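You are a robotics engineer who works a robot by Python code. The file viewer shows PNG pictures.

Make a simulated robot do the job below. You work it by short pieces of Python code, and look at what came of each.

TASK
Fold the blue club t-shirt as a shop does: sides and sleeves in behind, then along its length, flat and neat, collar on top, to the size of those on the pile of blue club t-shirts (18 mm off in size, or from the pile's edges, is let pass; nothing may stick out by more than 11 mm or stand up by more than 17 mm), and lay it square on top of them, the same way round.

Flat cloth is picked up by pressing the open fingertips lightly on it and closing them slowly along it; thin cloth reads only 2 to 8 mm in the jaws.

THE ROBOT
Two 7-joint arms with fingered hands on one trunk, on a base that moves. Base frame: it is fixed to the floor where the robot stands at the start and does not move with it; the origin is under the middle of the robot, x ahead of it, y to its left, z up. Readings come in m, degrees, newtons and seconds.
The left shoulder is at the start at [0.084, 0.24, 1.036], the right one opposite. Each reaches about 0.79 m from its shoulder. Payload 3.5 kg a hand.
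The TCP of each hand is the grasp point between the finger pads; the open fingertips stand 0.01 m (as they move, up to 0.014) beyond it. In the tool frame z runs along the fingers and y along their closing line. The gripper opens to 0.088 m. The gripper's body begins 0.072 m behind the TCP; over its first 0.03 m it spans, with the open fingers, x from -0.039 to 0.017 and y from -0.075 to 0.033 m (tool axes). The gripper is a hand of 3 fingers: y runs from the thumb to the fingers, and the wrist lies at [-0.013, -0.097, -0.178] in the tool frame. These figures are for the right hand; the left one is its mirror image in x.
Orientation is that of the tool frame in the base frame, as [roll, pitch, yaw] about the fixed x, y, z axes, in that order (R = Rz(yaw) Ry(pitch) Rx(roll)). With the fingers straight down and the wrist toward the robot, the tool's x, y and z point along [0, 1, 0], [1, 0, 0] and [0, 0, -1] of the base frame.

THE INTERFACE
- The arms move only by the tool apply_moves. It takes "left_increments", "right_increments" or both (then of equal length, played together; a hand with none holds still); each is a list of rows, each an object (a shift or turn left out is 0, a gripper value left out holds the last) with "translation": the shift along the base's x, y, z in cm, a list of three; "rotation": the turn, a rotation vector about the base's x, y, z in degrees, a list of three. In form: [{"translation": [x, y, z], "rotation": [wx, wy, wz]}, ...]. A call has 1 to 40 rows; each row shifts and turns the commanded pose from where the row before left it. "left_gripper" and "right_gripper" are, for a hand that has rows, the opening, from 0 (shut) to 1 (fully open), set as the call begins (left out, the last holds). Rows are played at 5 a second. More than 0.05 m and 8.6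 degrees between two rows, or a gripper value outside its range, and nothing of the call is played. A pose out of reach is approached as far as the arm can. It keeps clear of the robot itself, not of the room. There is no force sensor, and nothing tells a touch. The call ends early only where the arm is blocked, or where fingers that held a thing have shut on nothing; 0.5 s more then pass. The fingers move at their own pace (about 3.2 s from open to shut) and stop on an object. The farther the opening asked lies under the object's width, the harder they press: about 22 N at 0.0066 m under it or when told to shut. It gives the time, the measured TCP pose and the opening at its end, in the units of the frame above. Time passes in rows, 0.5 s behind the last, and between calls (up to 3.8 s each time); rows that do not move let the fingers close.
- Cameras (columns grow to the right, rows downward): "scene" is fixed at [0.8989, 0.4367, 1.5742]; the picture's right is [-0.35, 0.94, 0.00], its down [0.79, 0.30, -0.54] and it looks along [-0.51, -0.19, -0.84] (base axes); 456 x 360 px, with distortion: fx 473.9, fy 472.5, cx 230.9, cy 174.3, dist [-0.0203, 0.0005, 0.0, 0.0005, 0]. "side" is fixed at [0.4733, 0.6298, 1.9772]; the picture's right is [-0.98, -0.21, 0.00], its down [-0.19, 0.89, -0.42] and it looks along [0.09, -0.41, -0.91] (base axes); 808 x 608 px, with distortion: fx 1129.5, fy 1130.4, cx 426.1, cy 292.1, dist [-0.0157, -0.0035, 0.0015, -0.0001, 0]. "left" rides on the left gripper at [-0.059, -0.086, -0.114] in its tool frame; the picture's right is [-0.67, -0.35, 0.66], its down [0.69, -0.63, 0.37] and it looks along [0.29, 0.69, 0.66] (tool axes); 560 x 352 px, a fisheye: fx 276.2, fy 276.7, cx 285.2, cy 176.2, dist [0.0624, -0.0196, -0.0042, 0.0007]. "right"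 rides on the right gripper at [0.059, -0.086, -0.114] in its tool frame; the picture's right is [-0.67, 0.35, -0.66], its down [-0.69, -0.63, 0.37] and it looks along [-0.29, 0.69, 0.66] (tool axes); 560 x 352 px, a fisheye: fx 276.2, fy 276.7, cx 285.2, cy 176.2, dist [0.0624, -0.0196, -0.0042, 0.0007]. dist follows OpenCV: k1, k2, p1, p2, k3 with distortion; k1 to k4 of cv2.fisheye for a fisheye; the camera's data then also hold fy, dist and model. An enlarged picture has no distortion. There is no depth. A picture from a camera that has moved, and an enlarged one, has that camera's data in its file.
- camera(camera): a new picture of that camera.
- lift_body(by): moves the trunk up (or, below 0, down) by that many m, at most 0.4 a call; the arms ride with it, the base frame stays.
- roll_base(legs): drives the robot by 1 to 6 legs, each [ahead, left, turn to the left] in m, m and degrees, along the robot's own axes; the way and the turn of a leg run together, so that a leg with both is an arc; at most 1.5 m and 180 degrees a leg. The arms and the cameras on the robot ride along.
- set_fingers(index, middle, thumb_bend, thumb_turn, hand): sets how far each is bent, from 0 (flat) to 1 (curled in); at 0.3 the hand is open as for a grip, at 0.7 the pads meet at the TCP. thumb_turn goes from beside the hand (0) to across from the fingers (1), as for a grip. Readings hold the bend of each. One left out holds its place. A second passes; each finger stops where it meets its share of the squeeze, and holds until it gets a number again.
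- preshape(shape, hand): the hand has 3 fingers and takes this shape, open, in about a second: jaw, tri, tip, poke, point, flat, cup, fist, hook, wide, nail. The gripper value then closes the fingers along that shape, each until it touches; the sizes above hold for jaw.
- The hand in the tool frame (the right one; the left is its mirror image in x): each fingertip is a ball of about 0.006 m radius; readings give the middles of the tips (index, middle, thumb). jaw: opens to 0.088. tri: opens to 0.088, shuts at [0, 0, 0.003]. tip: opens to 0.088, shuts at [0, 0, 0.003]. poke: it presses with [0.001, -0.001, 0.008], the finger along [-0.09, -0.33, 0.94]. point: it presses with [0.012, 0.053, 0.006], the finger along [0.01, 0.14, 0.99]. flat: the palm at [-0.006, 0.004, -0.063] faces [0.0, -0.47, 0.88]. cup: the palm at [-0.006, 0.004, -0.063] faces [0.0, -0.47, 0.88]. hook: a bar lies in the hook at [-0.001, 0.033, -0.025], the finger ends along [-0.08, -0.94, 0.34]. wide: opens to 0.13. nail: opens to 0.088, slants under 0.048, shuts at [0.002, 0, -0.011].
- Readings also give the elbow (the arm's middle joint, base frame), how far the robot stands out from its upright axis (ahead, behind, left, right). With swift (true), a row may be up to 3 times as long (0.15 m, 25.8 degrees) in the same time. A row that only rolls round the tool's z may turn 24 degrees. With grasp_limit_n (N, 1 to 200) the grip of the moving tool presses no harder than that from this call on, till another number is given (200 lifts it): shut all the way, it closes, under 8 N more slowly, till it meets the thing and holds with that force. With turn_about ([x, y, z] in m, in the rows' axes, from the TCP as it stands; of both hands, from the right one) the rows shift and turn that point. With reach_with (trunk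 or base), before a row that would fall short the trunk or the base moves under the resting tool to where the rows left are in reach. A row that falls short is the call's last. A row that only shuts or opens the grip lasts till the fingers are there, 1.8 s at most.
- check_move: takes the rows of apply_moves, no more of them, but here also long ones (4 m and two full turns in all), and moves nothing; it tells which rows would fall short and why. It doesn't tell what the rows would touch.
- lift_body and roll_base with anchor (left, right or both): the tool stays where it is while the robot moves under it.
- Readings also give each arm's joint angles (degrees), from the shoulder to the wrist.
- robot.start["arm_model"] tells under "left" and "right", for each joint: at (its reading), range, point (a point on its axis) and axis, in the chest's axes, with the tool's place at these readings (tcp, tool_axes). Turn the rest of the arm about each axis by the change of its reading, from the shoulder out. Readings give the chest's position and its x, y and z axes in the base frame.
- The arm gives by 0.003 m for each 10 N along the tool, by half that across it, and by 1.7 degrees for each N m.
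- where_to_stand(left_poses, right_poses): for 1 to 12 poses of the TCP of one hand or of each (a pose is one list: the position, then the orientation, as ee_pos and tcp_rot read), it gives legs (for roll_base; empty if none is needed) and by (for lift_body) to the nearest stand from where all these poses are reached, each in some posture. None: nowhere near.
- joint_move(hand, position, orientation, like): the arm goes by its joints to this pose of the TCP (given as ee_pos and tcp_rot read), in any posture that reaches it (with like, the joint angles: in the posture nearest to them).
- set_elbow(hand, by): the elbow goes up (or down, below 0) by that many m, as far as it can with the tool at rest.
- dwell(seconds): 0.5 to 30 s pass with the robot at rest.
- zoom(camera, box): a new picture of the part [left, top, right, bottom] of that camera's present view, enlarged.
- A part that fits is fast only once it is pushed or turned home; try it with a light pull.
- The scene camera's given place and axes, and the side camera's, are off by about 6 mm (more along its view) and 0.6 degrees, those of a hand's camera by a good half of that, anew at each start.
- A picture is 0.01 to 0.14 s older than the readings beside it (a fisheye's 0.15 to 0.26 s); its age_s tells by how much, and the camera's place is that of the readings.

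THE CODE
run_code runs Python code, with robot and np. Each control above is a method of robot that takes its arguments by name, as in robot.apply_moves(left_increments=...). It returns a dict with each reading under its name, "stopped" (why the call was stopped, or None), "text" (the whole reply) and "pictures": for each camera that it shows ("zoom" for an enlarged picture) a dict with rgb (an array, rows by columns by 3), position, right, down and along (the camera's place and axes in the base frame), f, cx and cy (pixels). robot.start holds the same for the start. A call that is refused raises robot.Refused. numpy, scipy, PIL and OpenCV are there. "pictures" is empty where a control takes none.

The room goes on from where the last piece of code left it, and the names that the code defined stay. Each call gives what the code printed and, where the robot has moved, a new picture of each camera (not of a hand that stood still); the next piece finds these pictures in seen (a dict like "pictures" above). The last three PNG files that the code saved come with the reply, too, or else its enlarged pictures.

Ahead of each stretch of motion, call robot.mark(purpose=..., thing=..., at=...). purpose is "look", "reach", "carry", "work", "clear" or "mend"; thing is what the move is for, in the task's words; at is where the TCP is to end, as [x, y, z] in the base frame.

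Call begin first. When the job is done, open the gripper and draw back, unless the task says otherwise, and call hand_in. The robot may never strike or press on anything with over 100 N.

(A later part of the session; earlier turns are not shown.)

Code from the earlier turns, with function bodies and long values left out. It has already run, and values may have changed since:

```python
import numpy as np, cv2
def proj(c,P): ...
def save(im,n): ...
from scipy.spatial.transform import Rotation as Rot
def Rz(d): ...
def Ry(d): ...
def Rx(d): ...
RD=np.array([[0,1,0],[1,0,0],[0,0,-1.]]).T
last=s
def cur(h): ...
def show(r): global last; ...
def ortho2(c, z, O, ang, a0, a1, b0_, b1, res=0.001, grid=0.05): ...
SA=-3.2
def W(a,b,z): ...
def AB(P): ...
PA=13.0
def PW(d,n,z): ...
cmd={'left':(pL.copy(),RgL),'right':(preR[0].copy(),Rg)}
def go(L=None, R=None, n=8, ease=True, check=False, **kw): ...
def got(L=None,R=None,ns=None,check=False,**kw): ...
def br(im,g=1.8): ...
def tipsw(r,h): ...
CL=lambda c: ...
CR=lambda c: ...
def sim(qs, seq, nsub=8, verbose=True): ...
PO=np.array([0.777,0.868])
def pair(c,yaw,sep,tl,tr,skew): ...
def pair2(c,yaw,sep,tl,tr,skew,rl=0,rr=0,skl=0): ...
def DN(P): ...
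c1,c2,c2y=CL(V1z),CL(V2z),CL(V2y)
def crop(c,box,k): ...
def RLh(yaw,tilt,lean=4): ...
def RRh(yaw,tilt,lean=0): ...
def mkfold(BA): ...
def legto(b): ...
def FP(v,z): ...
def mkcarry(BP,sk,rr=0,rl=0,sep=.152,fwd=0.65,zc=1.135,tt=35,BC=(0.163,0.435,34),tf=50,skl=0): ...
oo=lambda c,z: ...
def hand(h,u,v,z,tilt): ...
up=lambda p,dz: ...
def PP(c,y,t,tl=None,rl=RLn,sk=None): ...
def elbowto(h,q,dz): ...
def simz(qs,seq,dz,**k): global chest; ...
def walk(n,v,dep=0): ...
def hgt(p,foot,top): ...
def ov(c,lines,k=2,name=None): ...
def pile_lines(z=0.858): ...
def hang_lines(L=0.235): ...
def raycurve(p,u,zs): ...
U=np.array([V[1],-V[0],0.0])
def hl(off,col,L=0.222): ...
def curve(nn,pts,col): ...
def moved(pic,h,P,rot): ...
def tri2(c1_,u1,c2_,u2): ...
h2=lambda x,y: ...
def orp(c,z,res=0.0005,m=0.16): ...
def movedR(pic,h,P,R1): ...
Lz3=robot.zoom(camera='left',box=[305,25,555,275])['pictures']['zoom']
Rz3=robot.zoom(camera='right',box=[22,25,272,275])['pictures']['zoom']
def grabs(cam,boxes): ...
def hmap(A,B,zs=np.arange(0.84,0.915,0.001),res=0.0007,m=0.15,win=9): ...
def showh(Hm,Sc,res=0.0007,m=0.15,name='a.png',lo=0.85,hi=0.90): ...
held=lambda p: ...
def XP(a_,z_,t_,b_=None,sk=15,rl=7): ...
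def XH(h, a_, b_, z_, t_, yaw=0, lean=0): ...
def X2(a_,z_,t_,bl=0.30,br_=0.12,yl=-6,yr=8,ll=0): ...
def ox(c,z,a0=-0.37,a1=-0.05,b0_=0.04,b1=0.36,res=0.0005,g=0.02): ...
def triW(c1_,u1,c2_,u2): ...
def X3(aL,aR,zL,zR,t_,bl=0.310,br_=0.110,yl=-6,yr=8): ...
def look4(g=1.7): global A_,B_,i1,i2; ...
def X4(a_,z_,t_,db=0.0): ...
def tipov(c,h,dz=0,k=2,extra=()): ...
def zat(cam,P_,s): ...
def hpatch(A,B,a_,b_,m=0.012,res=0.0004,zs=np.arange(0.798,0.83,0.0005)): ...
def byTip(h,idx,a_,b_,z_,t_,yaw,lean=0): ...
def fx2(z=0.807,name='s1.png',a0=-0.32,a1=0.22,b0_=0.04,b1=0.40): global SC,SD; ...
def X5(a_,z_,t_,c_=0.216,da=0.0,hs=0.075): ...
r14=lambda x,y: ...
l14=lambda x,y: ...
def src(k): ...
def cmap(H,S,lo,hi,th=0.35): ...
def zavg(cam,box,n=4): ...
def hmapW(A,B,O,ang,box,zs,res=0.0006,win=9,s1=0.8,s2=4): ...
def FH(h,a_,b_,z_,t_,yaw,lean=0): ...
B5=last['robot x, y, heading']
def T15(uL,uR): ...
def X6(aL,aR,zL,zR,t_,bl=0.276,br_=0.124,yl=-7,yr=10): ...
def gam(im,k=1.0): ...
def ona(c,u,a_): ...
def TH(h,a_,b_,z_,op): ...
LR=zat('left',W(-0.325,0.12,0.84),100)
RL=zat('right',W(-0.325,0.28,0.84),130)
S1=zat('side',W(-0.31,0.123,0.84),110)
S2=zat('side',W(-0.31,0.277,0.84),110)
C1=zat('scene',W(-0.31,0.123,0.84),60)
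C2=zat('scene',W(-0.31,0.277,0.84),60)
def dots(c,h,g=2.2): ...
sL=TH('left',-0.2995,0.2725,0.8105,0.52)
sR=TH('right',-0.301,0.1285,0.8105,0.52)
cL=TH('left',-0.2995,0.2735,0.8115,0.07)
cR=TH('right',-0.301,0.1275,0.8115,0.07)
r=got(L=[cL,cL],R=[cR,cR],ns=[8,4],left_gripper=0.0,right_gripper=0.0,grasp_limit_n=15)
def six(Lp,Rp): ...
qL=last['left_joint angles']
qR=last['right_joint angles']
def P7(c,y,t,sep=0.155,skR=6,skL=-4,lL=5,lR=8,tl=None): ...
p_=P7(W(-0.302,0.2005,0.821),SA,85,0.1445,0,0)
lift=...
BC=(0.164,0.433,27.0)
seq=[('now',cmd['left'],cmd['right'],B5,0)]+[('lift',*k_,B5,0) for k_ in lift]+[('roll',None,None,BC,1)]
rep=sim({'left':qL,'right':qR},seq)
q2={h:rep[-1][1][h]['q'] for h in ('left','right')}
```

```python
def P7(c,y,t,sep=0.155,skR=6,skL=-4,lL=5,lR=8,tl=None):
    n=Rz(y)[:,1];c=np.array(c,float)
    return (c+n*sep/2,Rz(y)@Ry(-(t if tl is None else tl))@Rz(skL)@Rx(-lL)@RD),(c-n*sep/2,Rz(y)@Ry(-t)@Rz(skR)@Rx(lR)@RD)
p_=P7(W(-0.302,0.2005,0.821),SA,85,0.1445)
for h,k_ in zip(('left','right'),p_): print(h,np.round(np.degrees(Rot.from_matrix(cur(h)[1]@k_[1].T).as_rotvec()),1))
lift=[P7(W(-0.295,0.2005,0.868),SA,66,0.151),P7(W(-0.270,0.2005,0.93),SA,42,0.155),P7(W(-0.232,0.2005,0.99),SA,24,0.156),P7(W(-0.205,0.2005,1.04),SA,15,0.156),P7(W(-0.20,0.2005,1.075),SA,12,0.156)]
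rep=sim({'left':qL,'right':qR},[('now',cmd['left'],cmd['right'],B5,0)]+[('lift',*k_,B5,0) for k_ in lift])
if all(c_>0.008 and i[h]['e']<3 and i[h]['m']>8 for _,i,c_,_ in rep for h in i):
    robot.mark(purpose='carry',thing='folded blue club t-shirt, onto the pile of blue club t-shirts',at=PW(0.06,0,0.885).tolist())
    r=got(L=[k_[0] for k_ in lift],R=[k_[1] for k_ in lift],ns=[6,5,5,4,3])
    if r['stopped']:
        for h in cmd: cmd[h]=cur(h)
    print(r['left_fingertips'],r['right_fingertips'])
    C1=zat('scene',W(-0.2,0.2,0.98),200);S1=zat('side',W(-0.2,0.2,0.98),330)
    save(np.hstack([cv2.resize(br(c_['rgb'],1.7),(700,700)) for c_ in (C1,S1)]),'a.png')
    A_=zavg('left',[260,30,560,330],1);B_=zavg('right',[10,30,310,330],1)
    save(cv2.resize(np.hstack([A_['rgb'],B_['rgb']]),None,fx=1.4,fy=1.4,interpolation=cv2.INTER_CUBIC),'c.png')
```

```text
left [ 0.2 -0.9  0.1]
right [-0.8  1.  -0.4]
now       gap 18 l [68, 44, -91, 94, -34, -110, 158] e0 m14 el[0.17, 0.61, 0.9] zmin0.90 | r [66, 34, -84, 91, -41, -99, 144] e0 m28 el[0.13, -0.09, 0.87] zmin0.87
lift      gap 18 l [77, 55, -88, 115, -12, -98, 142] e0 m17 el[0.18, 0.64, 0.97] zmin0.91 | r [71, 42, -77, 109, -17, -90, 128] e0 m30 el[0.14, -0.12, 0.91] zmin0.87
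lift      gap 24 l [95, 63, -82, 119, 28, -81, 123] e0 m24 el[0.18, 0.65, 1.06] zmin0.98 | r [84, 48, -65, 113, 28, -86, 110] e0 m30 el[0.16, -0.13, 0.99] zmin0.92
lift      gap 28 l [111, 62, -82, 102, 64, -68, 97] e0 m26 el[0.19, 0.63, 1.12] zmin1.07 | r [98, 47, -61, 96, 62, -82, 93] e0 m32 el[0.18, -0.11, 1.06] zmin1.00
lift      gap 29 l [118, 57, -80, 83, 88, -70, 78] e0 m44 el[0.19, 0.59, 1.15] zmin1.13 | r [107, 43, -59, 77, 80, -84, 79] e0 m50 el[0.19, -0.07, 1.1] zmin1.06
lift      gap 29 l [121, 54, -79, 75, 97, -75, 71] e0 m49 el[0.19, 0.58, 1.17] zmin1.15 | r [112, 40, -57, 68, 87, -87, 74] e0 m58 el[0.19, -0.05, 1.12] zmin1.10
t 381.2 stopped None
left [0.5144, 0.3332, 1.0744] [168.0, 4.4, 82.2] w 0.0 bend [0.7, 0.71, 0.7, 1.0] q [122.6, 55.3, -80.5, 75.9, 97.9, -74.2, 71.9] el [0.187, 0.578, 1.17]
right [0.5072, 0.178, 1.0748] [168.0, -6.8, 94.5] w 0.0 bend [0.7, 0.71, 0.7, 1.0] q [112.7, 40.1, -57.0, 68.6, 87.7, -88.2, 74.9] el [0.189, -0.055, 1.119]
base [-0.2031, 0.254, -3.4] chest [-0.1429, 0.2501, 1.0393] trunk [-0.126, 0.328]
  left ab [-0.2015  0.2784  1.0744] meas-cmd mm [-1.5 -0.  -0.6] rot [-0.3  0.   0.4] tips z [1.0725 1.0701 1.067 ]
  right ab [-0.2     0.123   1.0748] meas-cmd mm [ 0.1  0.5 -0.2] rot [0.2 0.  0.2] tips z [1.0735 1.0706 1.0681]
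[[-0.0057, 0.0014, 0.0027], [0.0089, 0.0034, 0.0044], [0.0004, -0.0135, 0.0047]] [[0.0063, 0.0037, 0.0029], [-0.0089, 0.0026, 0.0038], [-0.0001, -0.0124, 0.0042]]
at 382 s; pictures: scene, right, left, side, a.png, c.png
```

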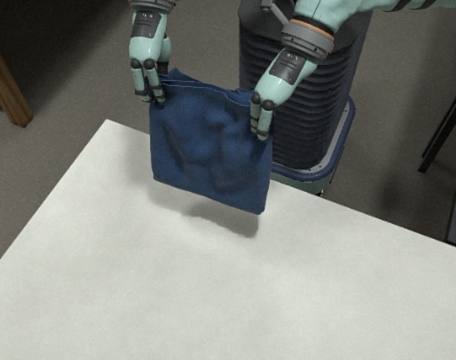

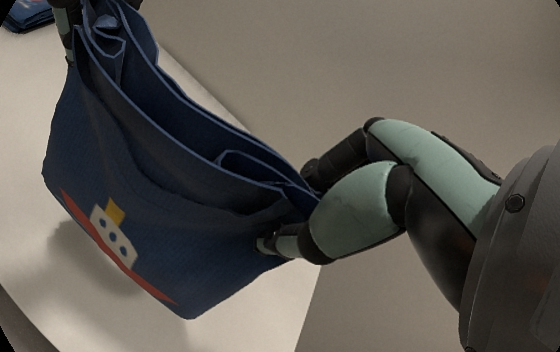

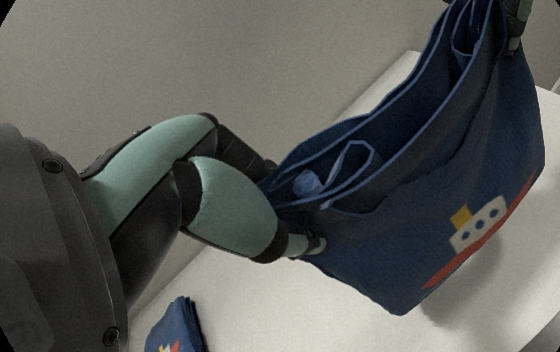

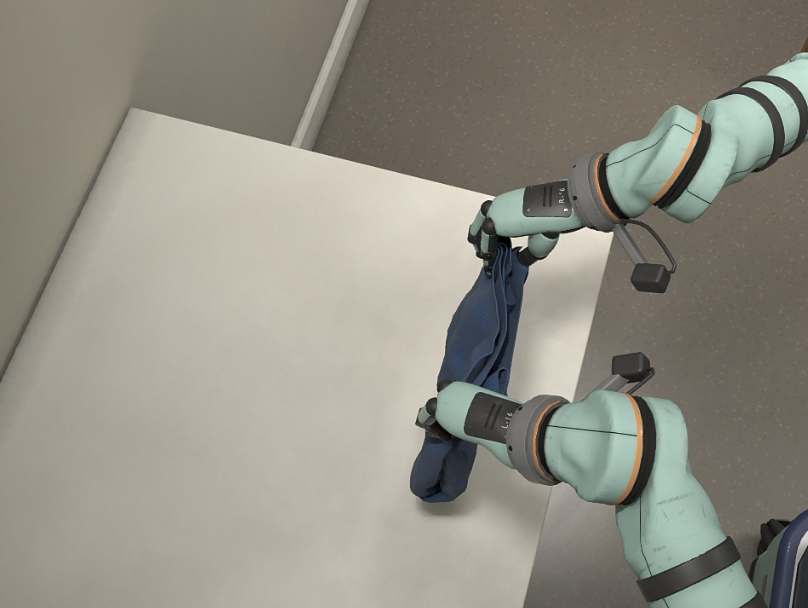

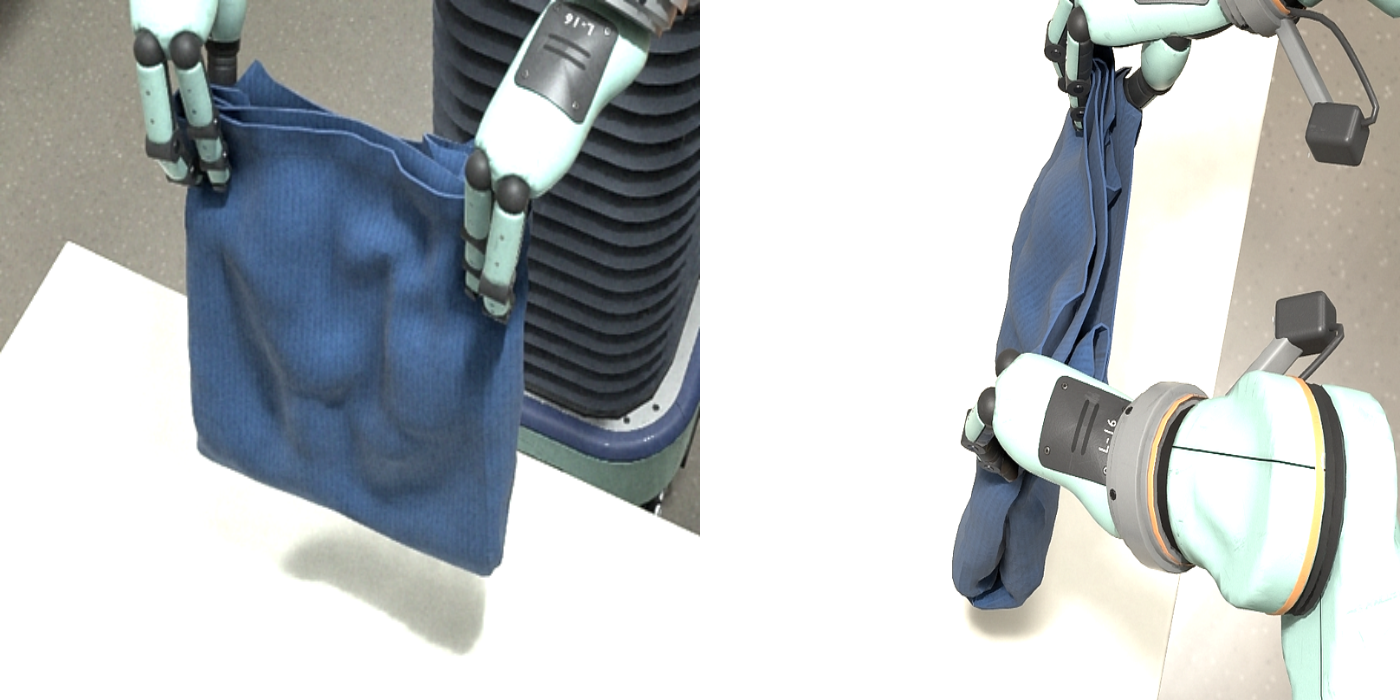

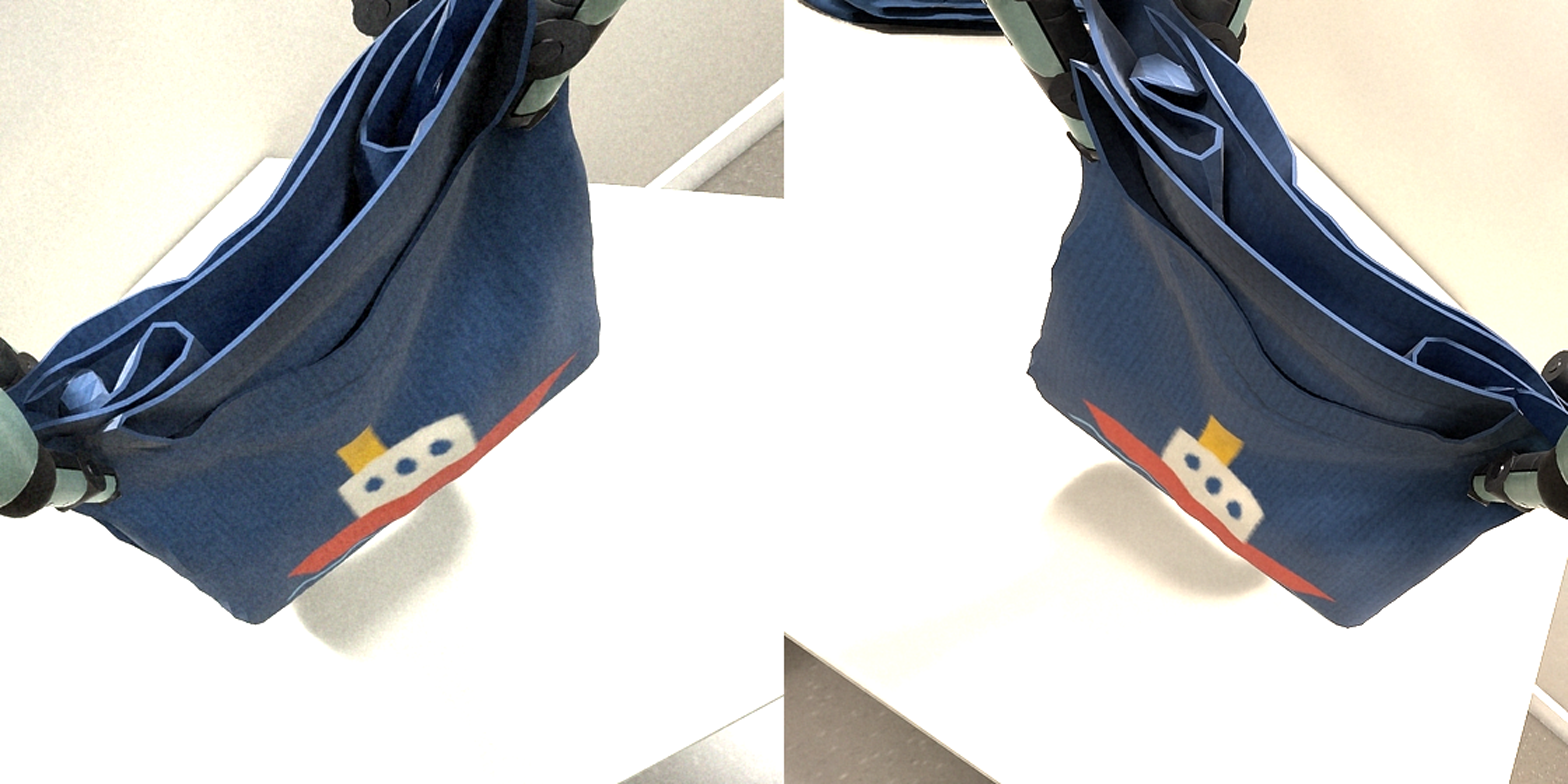

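```python
def T14(uL,uR): return triW(A_,[uL[0]/1.4-0.14,uL[1]/1.4-0.14],B_,[(uR[0]-784)/1.4-0.14,uR[1]/1.4-0.14])
for nm,u1,u2 in [('L corner',(250,620),(1031,376)),('R corner',(598,350),(1352,626)),('hull L',(290,576),(1085,400)),('hull R',(577,355),(1335,601)),('port',(405,466),(1214,484)),('L tip',(108,430),(1073,62))]:
    print(nm,T14(u1,u2))
qL=last['left_joint angles'];qR=last['right_joint angles'];B5=last['robot x, y, heading']
BC=(0.164,0.433,26.0)
tgt=PW(-0.135,0,1.085);rel=Rz(-BC[2])@(tgt-[BC[0],BC[1],0]);cc=np.array([B5[0],B5[1],0])+Rz(B5[2])@rel;yy=13-BC[2]+B5[2];print(rel,AB(cc),yy)
pr_=P7(cc,yy,12,0.157,skR=10,skL=-3)
seq=[('now',cmd['left'],cmd['right'],B5,0),('in',*pr_,B5,0),('roll',None,None,BC,1),('touch',*P7(PW(-0.11,0,1.06),13,10,0.157,skR=11,skL=-3),BC,0),('m1',*P7(PW(-0.04,0,1.01),13,4,0.157,skR=13,skL=-3),BC,0),('m2',*P7(PW(0.02,0,0.945),13,6,0.157,skR=14,skL=-3),BC,0),('end',*P7(PW(0.06,0,0.885),13,14,0.157,skR=14,skL=-3),BC,0),('push',*P7(PW(0.10,0,0.887),13,30,0.157,skR=14,skL=-3),BC,0)]
rep=sim({'left':qL,'right':qR},seq)
print(legto(BC))
```

```text
L corner (array([-0.2158,  0.2933,  0.9291]), 0.4)
R corner (array([-0.2131,  0.1044,  0.9313]), 0.6)
hull L (array([-0.2191,  0.2621,  0.9503]), 1.4)
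hull R (array([-0.2198,  0.1226,  0.9553]), 1.0)
port (array([-0.2193,  0.1966,  0.9665]), 1.0)
L tip (array([-0.235 ,  0.2591,  1.102 ]), 0.6)
[0.6101 0.1526 1.085 ] [[-0.3028  0.3098  1.085 ]] -16.4
now       gap 29 l [122, 54, -81, 75, 98, -74, 71] e0 m48 el[0.19, 0.58, 1.17] zmin1.17 | r [112, 40, -57, 68, 87, -87, 74] e0 m58 el[0.19, -0.05, 1.12] zmin1.12
in        gap 29 l [116, 81, -74, 96, 110, -69, 51] e0 m48 el[0.11, 0.7, 1.16] zmin1.16 | r [124, 31, -66, 84, 97, -111, 118] e0 m46 el[0.18, 0.01, 1.17] zmin1.12
roll      gap 35 l [116, 81, -74, 96, 110, -69, 51] e0 m48 el[0.22, 0.97, 1.16] zmin1.16 | r [124, 31, -66, 84, 97, -111, 118] e0 m46 el[0.62, 0.41, 1.17] zmin1.17
touch     gap 35 l [114, 77, -75, 91, 109, -68, 49] e0 m48 el[0.25, 0.97, 1.15] zmin1.15 | r [120, 31, -66, 80, 93, -106, 111] e0 m46 el[0.63, 0.41, 1.15] zmin1.15
m1        gap 37 l [111, 61, -76, 67, 113, -69, 38] e0 m51 el[0.33, 0.94, 1.13] zmin1.13 | r [114, 26, -63, 61, 88, -93, 91] e0 m49 el[0.63, 0.43, 1.11] zmin1.11
m2        gap 40 l [105, 48, -75, 48, 110, -60, 25] e0 m46 el[0.38, 0.91, 1.09] zmin1.09 | r [109, 20, -65, 45, 79, -77, 75] e0 m43 el[0.62, 0.45, 1.07] zmin1.07
end       gap 41 l [98, 40, -73, 38, 105, -43, 13] e0 m36 el[0.4, 0.89, 1.04] zmin1.04 | r [104, 16, -70, 37, 66, -60, 71] e0 m35 el[0.61, 0.46, 1.04] zmin1.04
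push      gap 41 l [94, 35, -67, 31, 102, -23, -5] e0 m29 el[0.41, 0.88, 1.01] zmin1.01 | r [104, 13, -78, 31, 45, -46, 81] e0 m29 el[0.61, 0.47, 1.02] zmin1.02
[0.3994256184153736, 0.104743538251462, 29.4]
at 382 s; pictures: none, as the robot has not moved
```

```python
r=go(L=[pr_[0]],R=[pr_[1]],n=10)
if r['stopped'] is None:
    r=robot.roll_base(legs=[legto(BC)]);show(r)
for h in cmd: cmd[h]=cur(h)
print(DN(cmd['left'][0]),DN(cmd['right'][0]))
A_=zavg('left',[250,30,560,340],2);B_=zavg('right',[10,30,320,340],2)
half=lambda c:dict(c,rgb=(c['rgb']*0.55).astype(np.uint8))
save(np.hstack([ov(half(A_),pile_lines(),1.4),ov(half(B_),pile_lines(),1.4)]),'c.png')
```

```text
t 384.3 stopped None
left [0.4361, 0.446, 1.0842] [168.1, 4.5, 69.7] w 0.0 bend [0.7, 0.71, 0.7, 1.0] q [115.7, 81.9, -72.0, 96.6, 110.8, -70.3, 50.9] el [0.11, 0.696, 1.155]
right [0.3928, 0.2957, 1.0843] [168.2, -6.1, 85.1] w 0.0 bend [0.7, 0.71, 0.7, 1.0] q [125.0, 31.3, -66.1, 83.6, 97.8, -111.1, 118.2] el [0.182, 0.008, 1.167]
base [-0.2031, 0.254, -3.4] chest [-0.1434, 0.2509, 1.0393] trunk [-0.126, 0.328]
  left ab [-0.2859  0.3866  1.0842] meas-cmd mm [-1.1  0.5 -0.8] rot [-0.2  0.2  0.1] tips z [1.0823 1.0803 1.0768]
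  right ab [-0.3208  0.2342  1.0843] meas-cmd mm [-0.   0.8 -0.7] rot [0.3 0.  0.1] tips z [1.0829 1.0802 1.0777]
t 387.9 stopped None
left [0.6346, 0.9164, 1.0839] [168.1, 4.6, 98.8] w 0.0 bend [0.7, 0.71, 0.7, 1.0] q [115.7, 81.8, -72.0, 96.6, 110.8, -70.4, 50.9] el [0.228, 0.974, 1.155]
right [0.6707, 0.7647, 1.0841] [167.9, -6.1, 114.4] w 0.0 bend [0.7, 0.71, 0.7, 1.0] q [125.0, 31.3, -66.2, 83.6, 97.4, -111.1, 118.3] el [0.626, 0.41, 1.167]
base [0.1704, 0.4376, 26.0] chest [0.2245, 0.463, 1.0393] trunk [-0.126, 0.329]
[[-0.1279  0.0792  1.0839]] [[-0.1268 -0.0767  1.0841]]
at 390 s; pictures: scene, right, left, side, c.png
```

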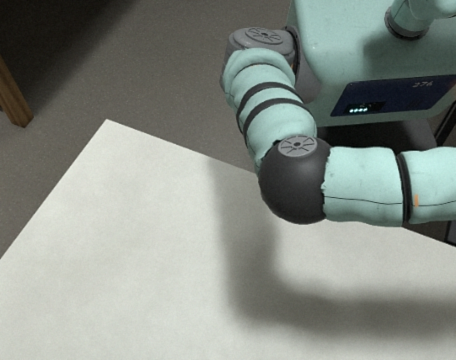

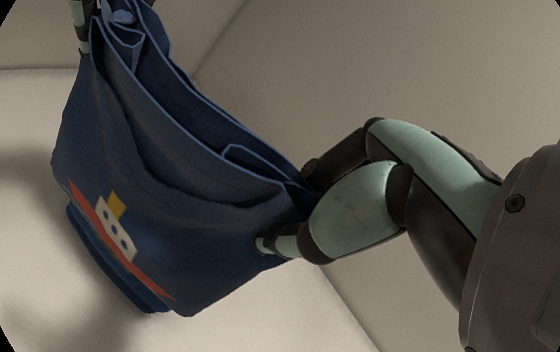

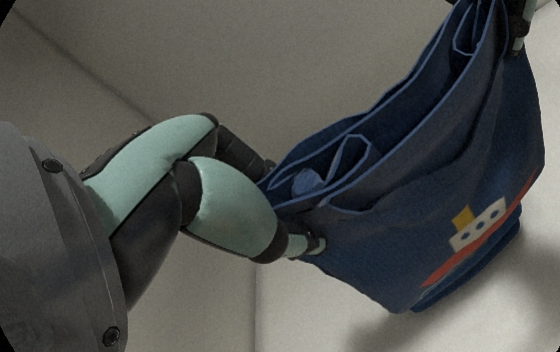

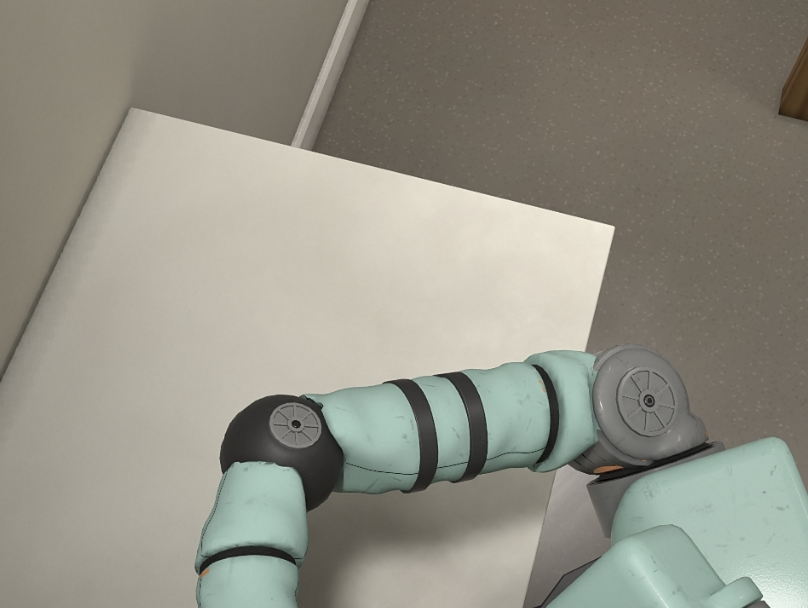

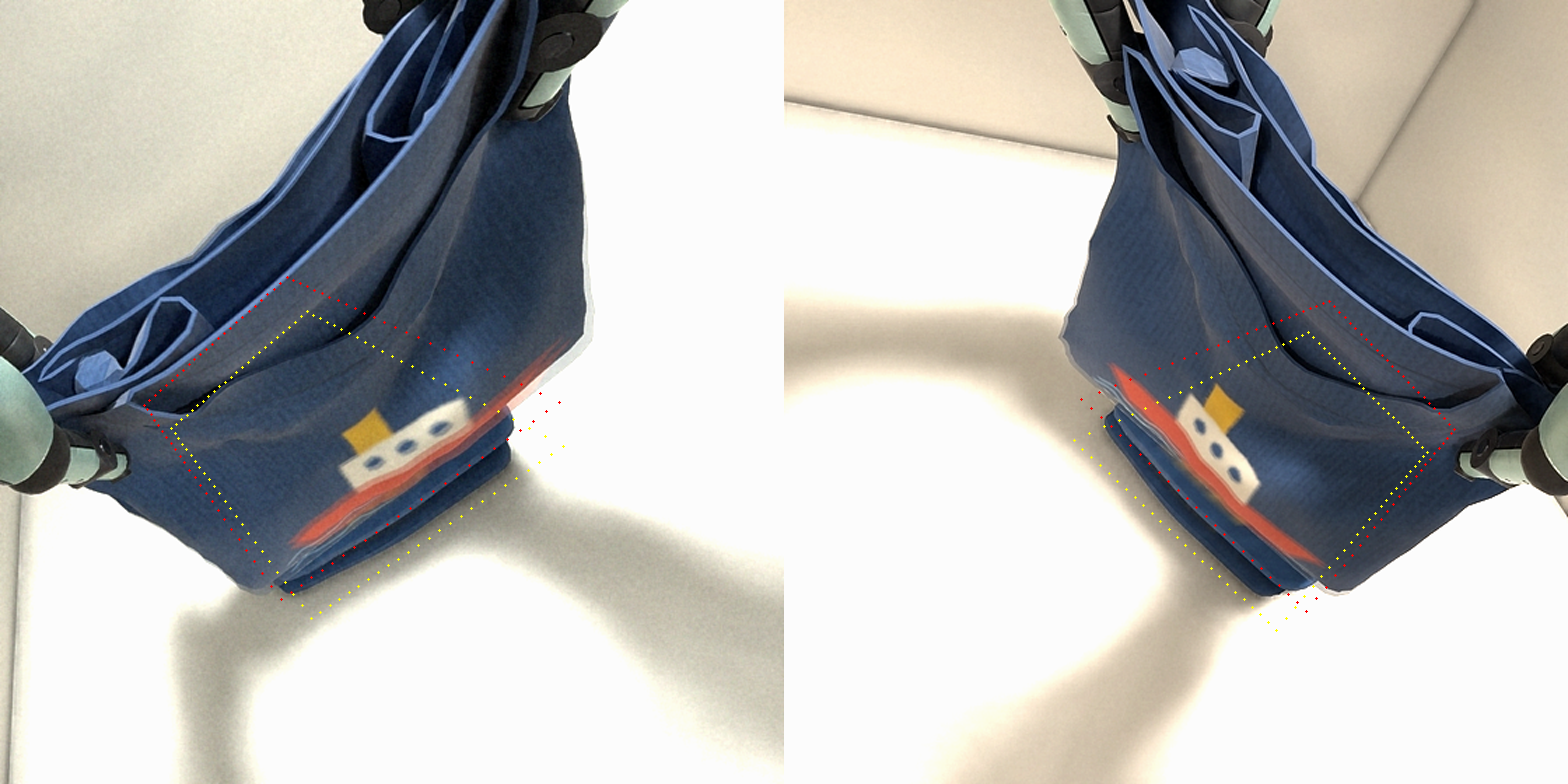

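```python
A_=zavg('left',[390,170,540,320],1);B_=zavg('right',[45,175,195,325],1)
A0,B0=CL(Lz3),CR(Rz3)
o=[br(ortho2(c_,0.81,PO,PA,-0.18,-0.04,-0.14,0.14,0.0004,0.01),g_) for c_,g_ in ((A_,1.2),(B_,1.2),(A0,2.4),(B0,2.4))]
save(np.vstack([np.hstack(o[:2]),np.hstack(o[2:])]),'b.png')
save(cv2.resize(gam(np.hstack([A_['rgb'],B_['rgb']])),None,fx=1.4,fy=1.4,interpolation=cv2.INTER_CUBIC),'c.png')
print(DN(A_['position']),DN(B_['position']))
```

```text
[[-0.2381  0.0413  1.1804]] [[-0.2432 -0.0518  1.1809]]
at 390 s; pictures: b.png, c.png
```

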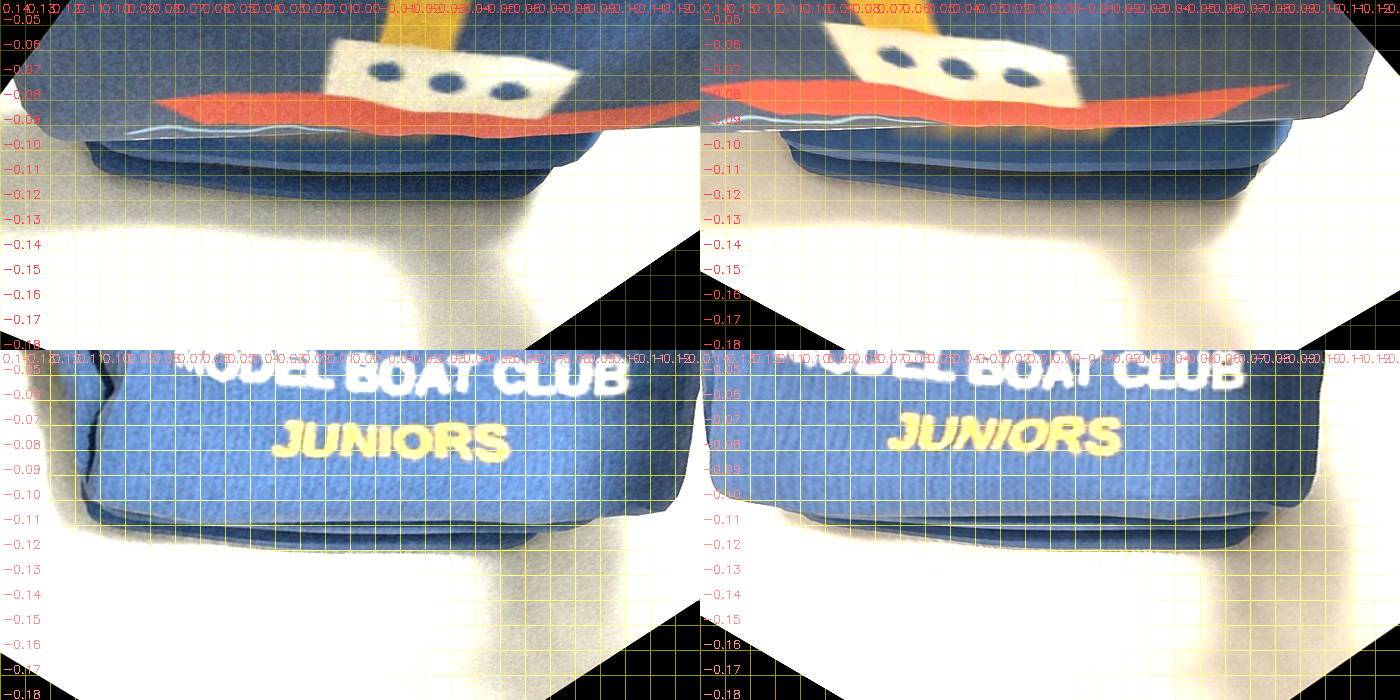

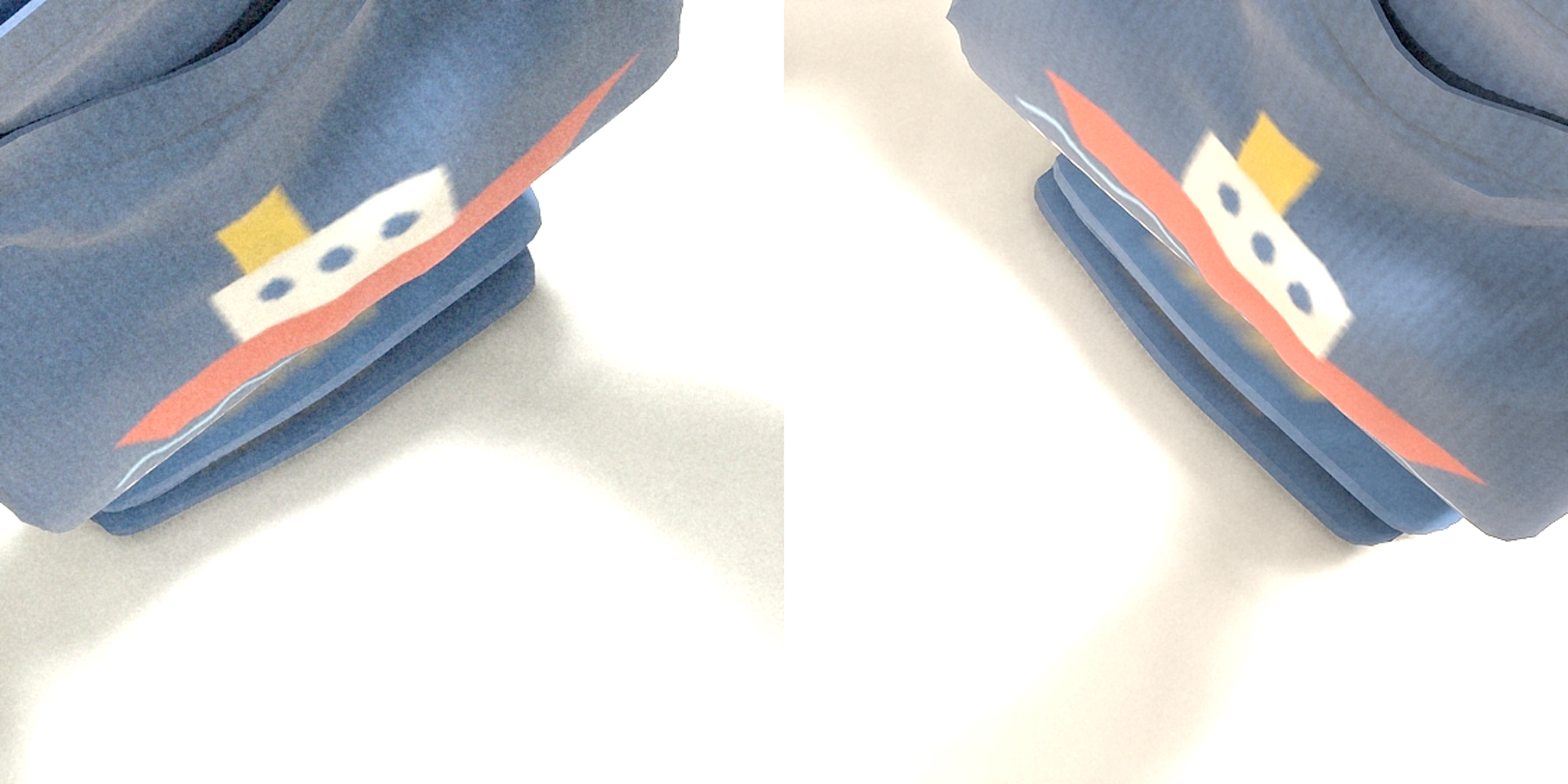

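```python
BCn=last['robot x, y, heading'];qL=last['left_joint angles'];qR=last['right_joint angles']
NC=0.005
def PL(d_,z_,t_,n_=None,sep=0.157,sk=12,yaw=13): return P7(PW(d_,NC if n_ is None else n_,z_),yaw,t_,sep,skR=sk,skL=-3)
K=[PL(-0.112,1.062,10,sk=10),PL(-0.098,1.043,8,sk=10),PL(-0.058,1.022,4,sk=11),PL(-0.008,0.985,2)]
rep=sim({'left':qL,'right':qR},[('now',cmd['left'],cmd['right'],BCn,0)]+[('k',*k_,BCn,0) for k_ in K])
def lookP(zs=(0.87,),boxL=[290,120,540,352],boxR=[35,120,285,352],n=1):
    global A_,B_
    A_=zavg('left',boxL,n);B_=zavg('right',boxR,n)
    save(cv2.resize(np.hstack([A_['rgb'],B_['rgb']]),None,fx=1.4,fy=1.4,interpolation=cv2.INTER_CUBIC),'c.png')
if all(c_>0.008 and i[h]['e']<3 and i[h]['m']>8 for _,i,c_,_ in rep for h in i):
    r=got(L=[k_[0] for k_ in K],R=[k_[1] for k_ in K],ns=[4,3,5,5])
    if r['stopped']:
        for h in cmd: cmd[h]=cur(h)
    print(DN(cur('left')[0]),DN(cur('right')[0]))
    lookP(boxL=[290,82,560,352],boxR=[10,82,280,352])
    save(np.hstack([br(ortho2(c_,0.865,PO,PA,-0.18,0.02,-0.14,0.14,0.0004,0.02),1.1) for c_ in (A_,B_)]),'b.png')
```

```text
now       gap 35 l [115, 81, -72, 97, 110, -70, 51] e0 m47 el[0.23, 0.98, 1.16] zmin1.16 | r [124, 32, -66, 84, 97, -110, 118] e0 m46 el[0.63, 0.41, 1.16] zmin1.16
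k         gap 35 l [113, 78, -73, 93, 109, -69, 49] e0 m48 el[0.25, 0.98, 1.15] zmin1.15 | r [121, 30, -66, 81, 95, -108, 115] e0 m46 el[0.63, 0.42, 1.15] zmin1.15
k         gap 35 l [112, 75, -74, 89, 109, -68, 48] e0 m51 el[0.26, 0.98, 1.14] zmin1.14 | r [119, 30, -66, 79, 93, -105, 111] e0 m49 el[0.64, 0.42, 1.14] zmin1.14
k         gap 35 l [111, 66, -75, 75, 113, -71, 42] e0 m51 el[0.31, 0.96, 1.13] zmin1.13 | r [116, 27, -64, 67, 91, -99, 99] e0 m50 el[0.64, 0.43, 1.12] zmin1.12
k         gap 37 l [109, 54, -75, 56, 114, -70, 32] e0 m50 el[0.36, 0.93, 1.11] zmin1.11 | r [113, 22, -63, 52, 87, -89, 84] e0 m45 el[0.63, 0.45, 1.09] zmin1.09
t 393.9 stopped None
left [0.7507, 0.9473, 0.985] [178.0, 4.7, 99.8] w 0.0 bend [0.7, 0.71, 0.7, 1.0] q [108.8, 54.8, -73.2, 57.4, 113.0, -71.3, 32.9] el [0.357, 0.929, 1.11]
right [0.7863, 0.7947, 0.9854] [178.1, -7.5, 115.2] w 0.0 bend [0.7, 0.71, 0.7, 1.0] q [113.4, 22.0, -62.6, 51.4, 86.9, -89.7, 84.6] el [0.628, 0.445, 1.095]
base [0.1704, 0.4376, 26.0] chest [0.2253, 0.4627, 1.0393] trunk [-0.126, 0.329]
  left ab [0.0002 0.9047 0.985 ] meas-cmd mm [ 0.3 -0.3  0. ] rot [ 0.2  0.  -0. ] tips z [0.9834 0.9799 0.9804]
  right ab [0.0443 0.7543 0.9854] meas-cmd mm [0.6 0.1 0.4] rot [-0.1  0.  -0.1] tips z [0.9835 0.9798 0.9808]
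[[-0.0078  0.0832  0.985 ]] [[-0.0074 -0.0735  0.9854]]
at 395 s; pictures: scene, right, left, side, c.png, b.png
```

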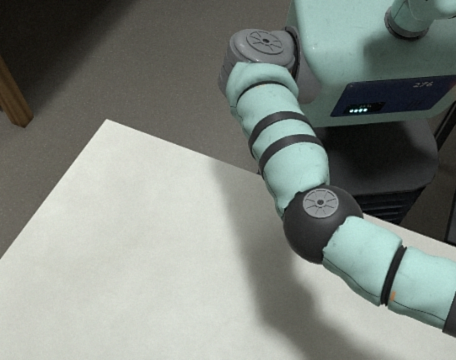

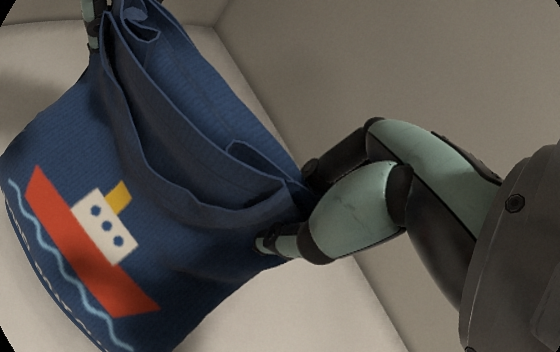

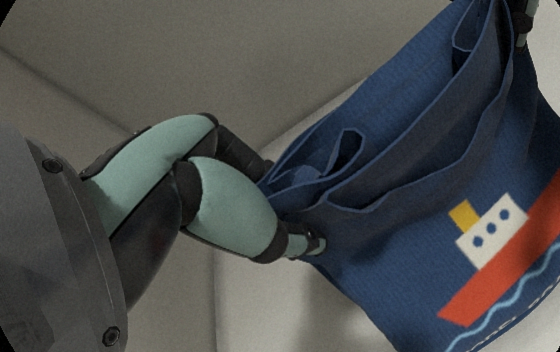

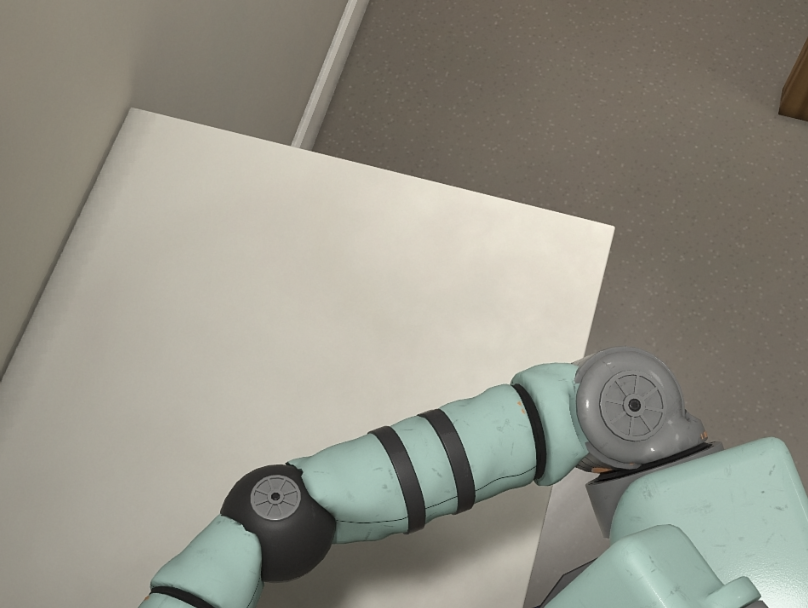

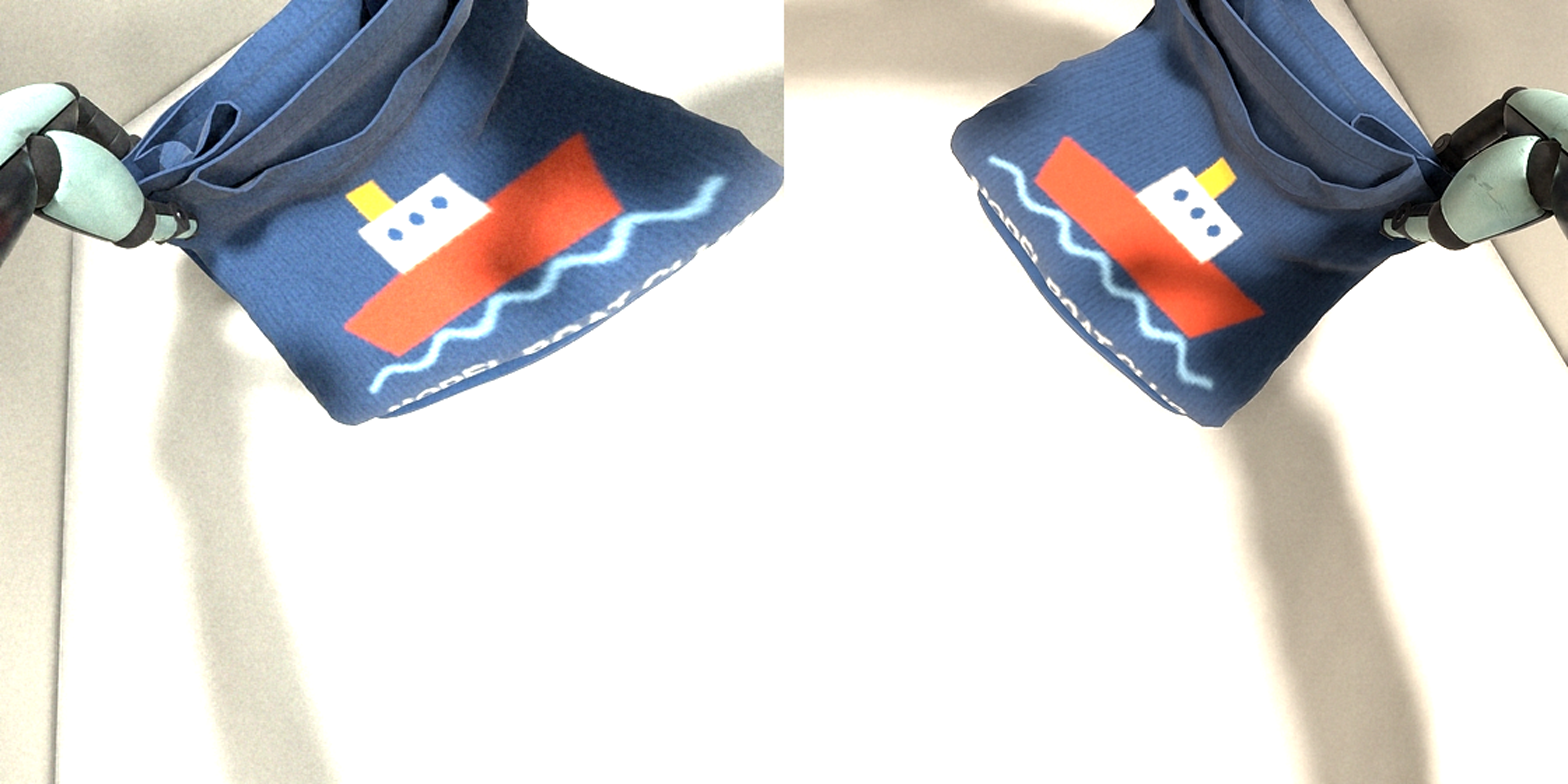

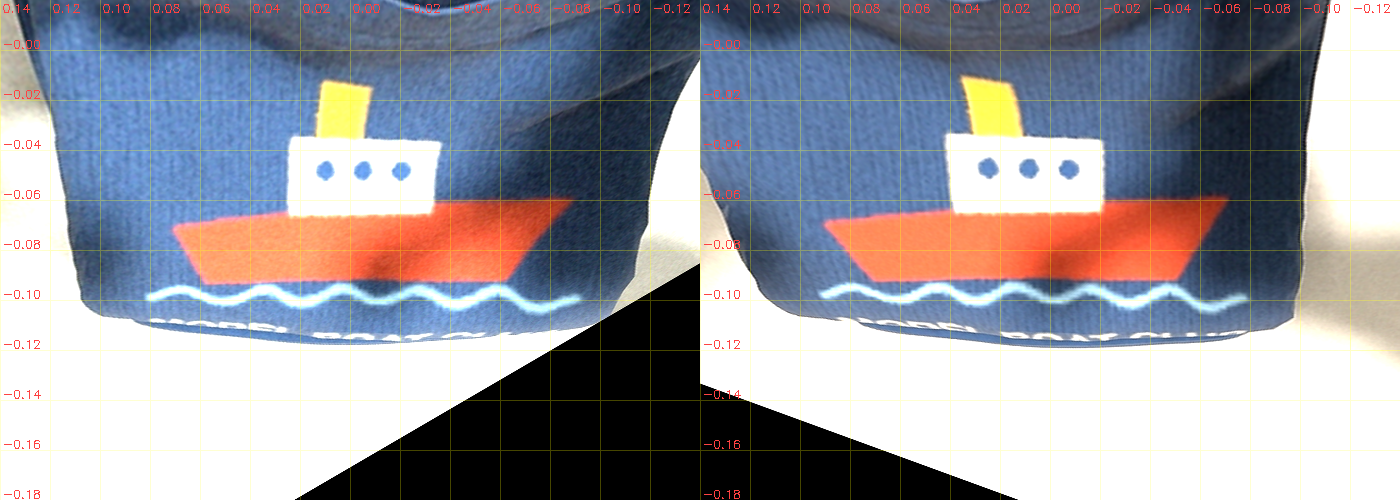

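```python
def D14(uL,uR): return tri2(A_,[uL[0]/1.4-0.14,uL[1]/1.4-0.14],B_,[(uR[0]-784)/1.4-0.14,uR[1]/1.4-0.14])
for nm,u1,u2 in [('funnel TL',(347,195),(1221,157)),('funnel TR',(373,180),(1232,175)),('port',(416,218),(1198,212)),('hull L',(345,328),(1066,136)),('hull R',(582,133),(1264,315)),('hull bl',(398,356),(1035,181)),('hull br',(621,211),(1192,338)),('wave L',(373,391),(992,159)),('wave R',(722,178),(1210,386)),('text M',(390,408),(972,178)),('L corner',(338,423),(954,135))]:
    print(nm,D14(u1,u2))
# pile's own print and my shirt's print at the first placement
A0,B0=CL(Lz3),CR(Rz3)
save(np.hstack([br(ortho2(c2y,0.856,PO,PA,-0.15,0.15,-0.14,0.14,0.0004,0.02),1.8),br(ortho2(A0,0.868,PO,PA,-0.15,0.15,-0.14,0.14,0.0004,0.02),1.8)]),'b.png')
```

```text
funnel TL (array([-0.0313,  0.0173,  0.9146]), np.float64(0.2))
funnel TR (array([-0.0349,  0.0034,  0.918 ]), np.float64(0.2))
port (array([-0.0543,  0.0011,  0.8946]), np.float64(0.3))
hull L (array([-0.0759,  0.0659,  0.9054]), np.float64(1.0))
hull R (array([-0.0664, -0.0688,  0.8999]), np.float64(0.2))
hull bl (array([-0.0938,  0.0565,  0.8916]), np.float64(0.3))
hull br (array([-0.0926, -0.0516,  0.8868]), np.float64(0.3))
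wave L (array([-0.099 ,  0.0768,  0.8875]), np.float64(0.7))
wave R (array([-0.0999, -0.0747,  0.894 ]), np.float64(0.3))
text M (array([-0.1073,  0.077 ,  0.8765]), np.float64(0.4))
L corner (array([-0.1022,  0.1041,  0.8731]), np.float64(0.8))
at 395 s; pictures: b.png
```

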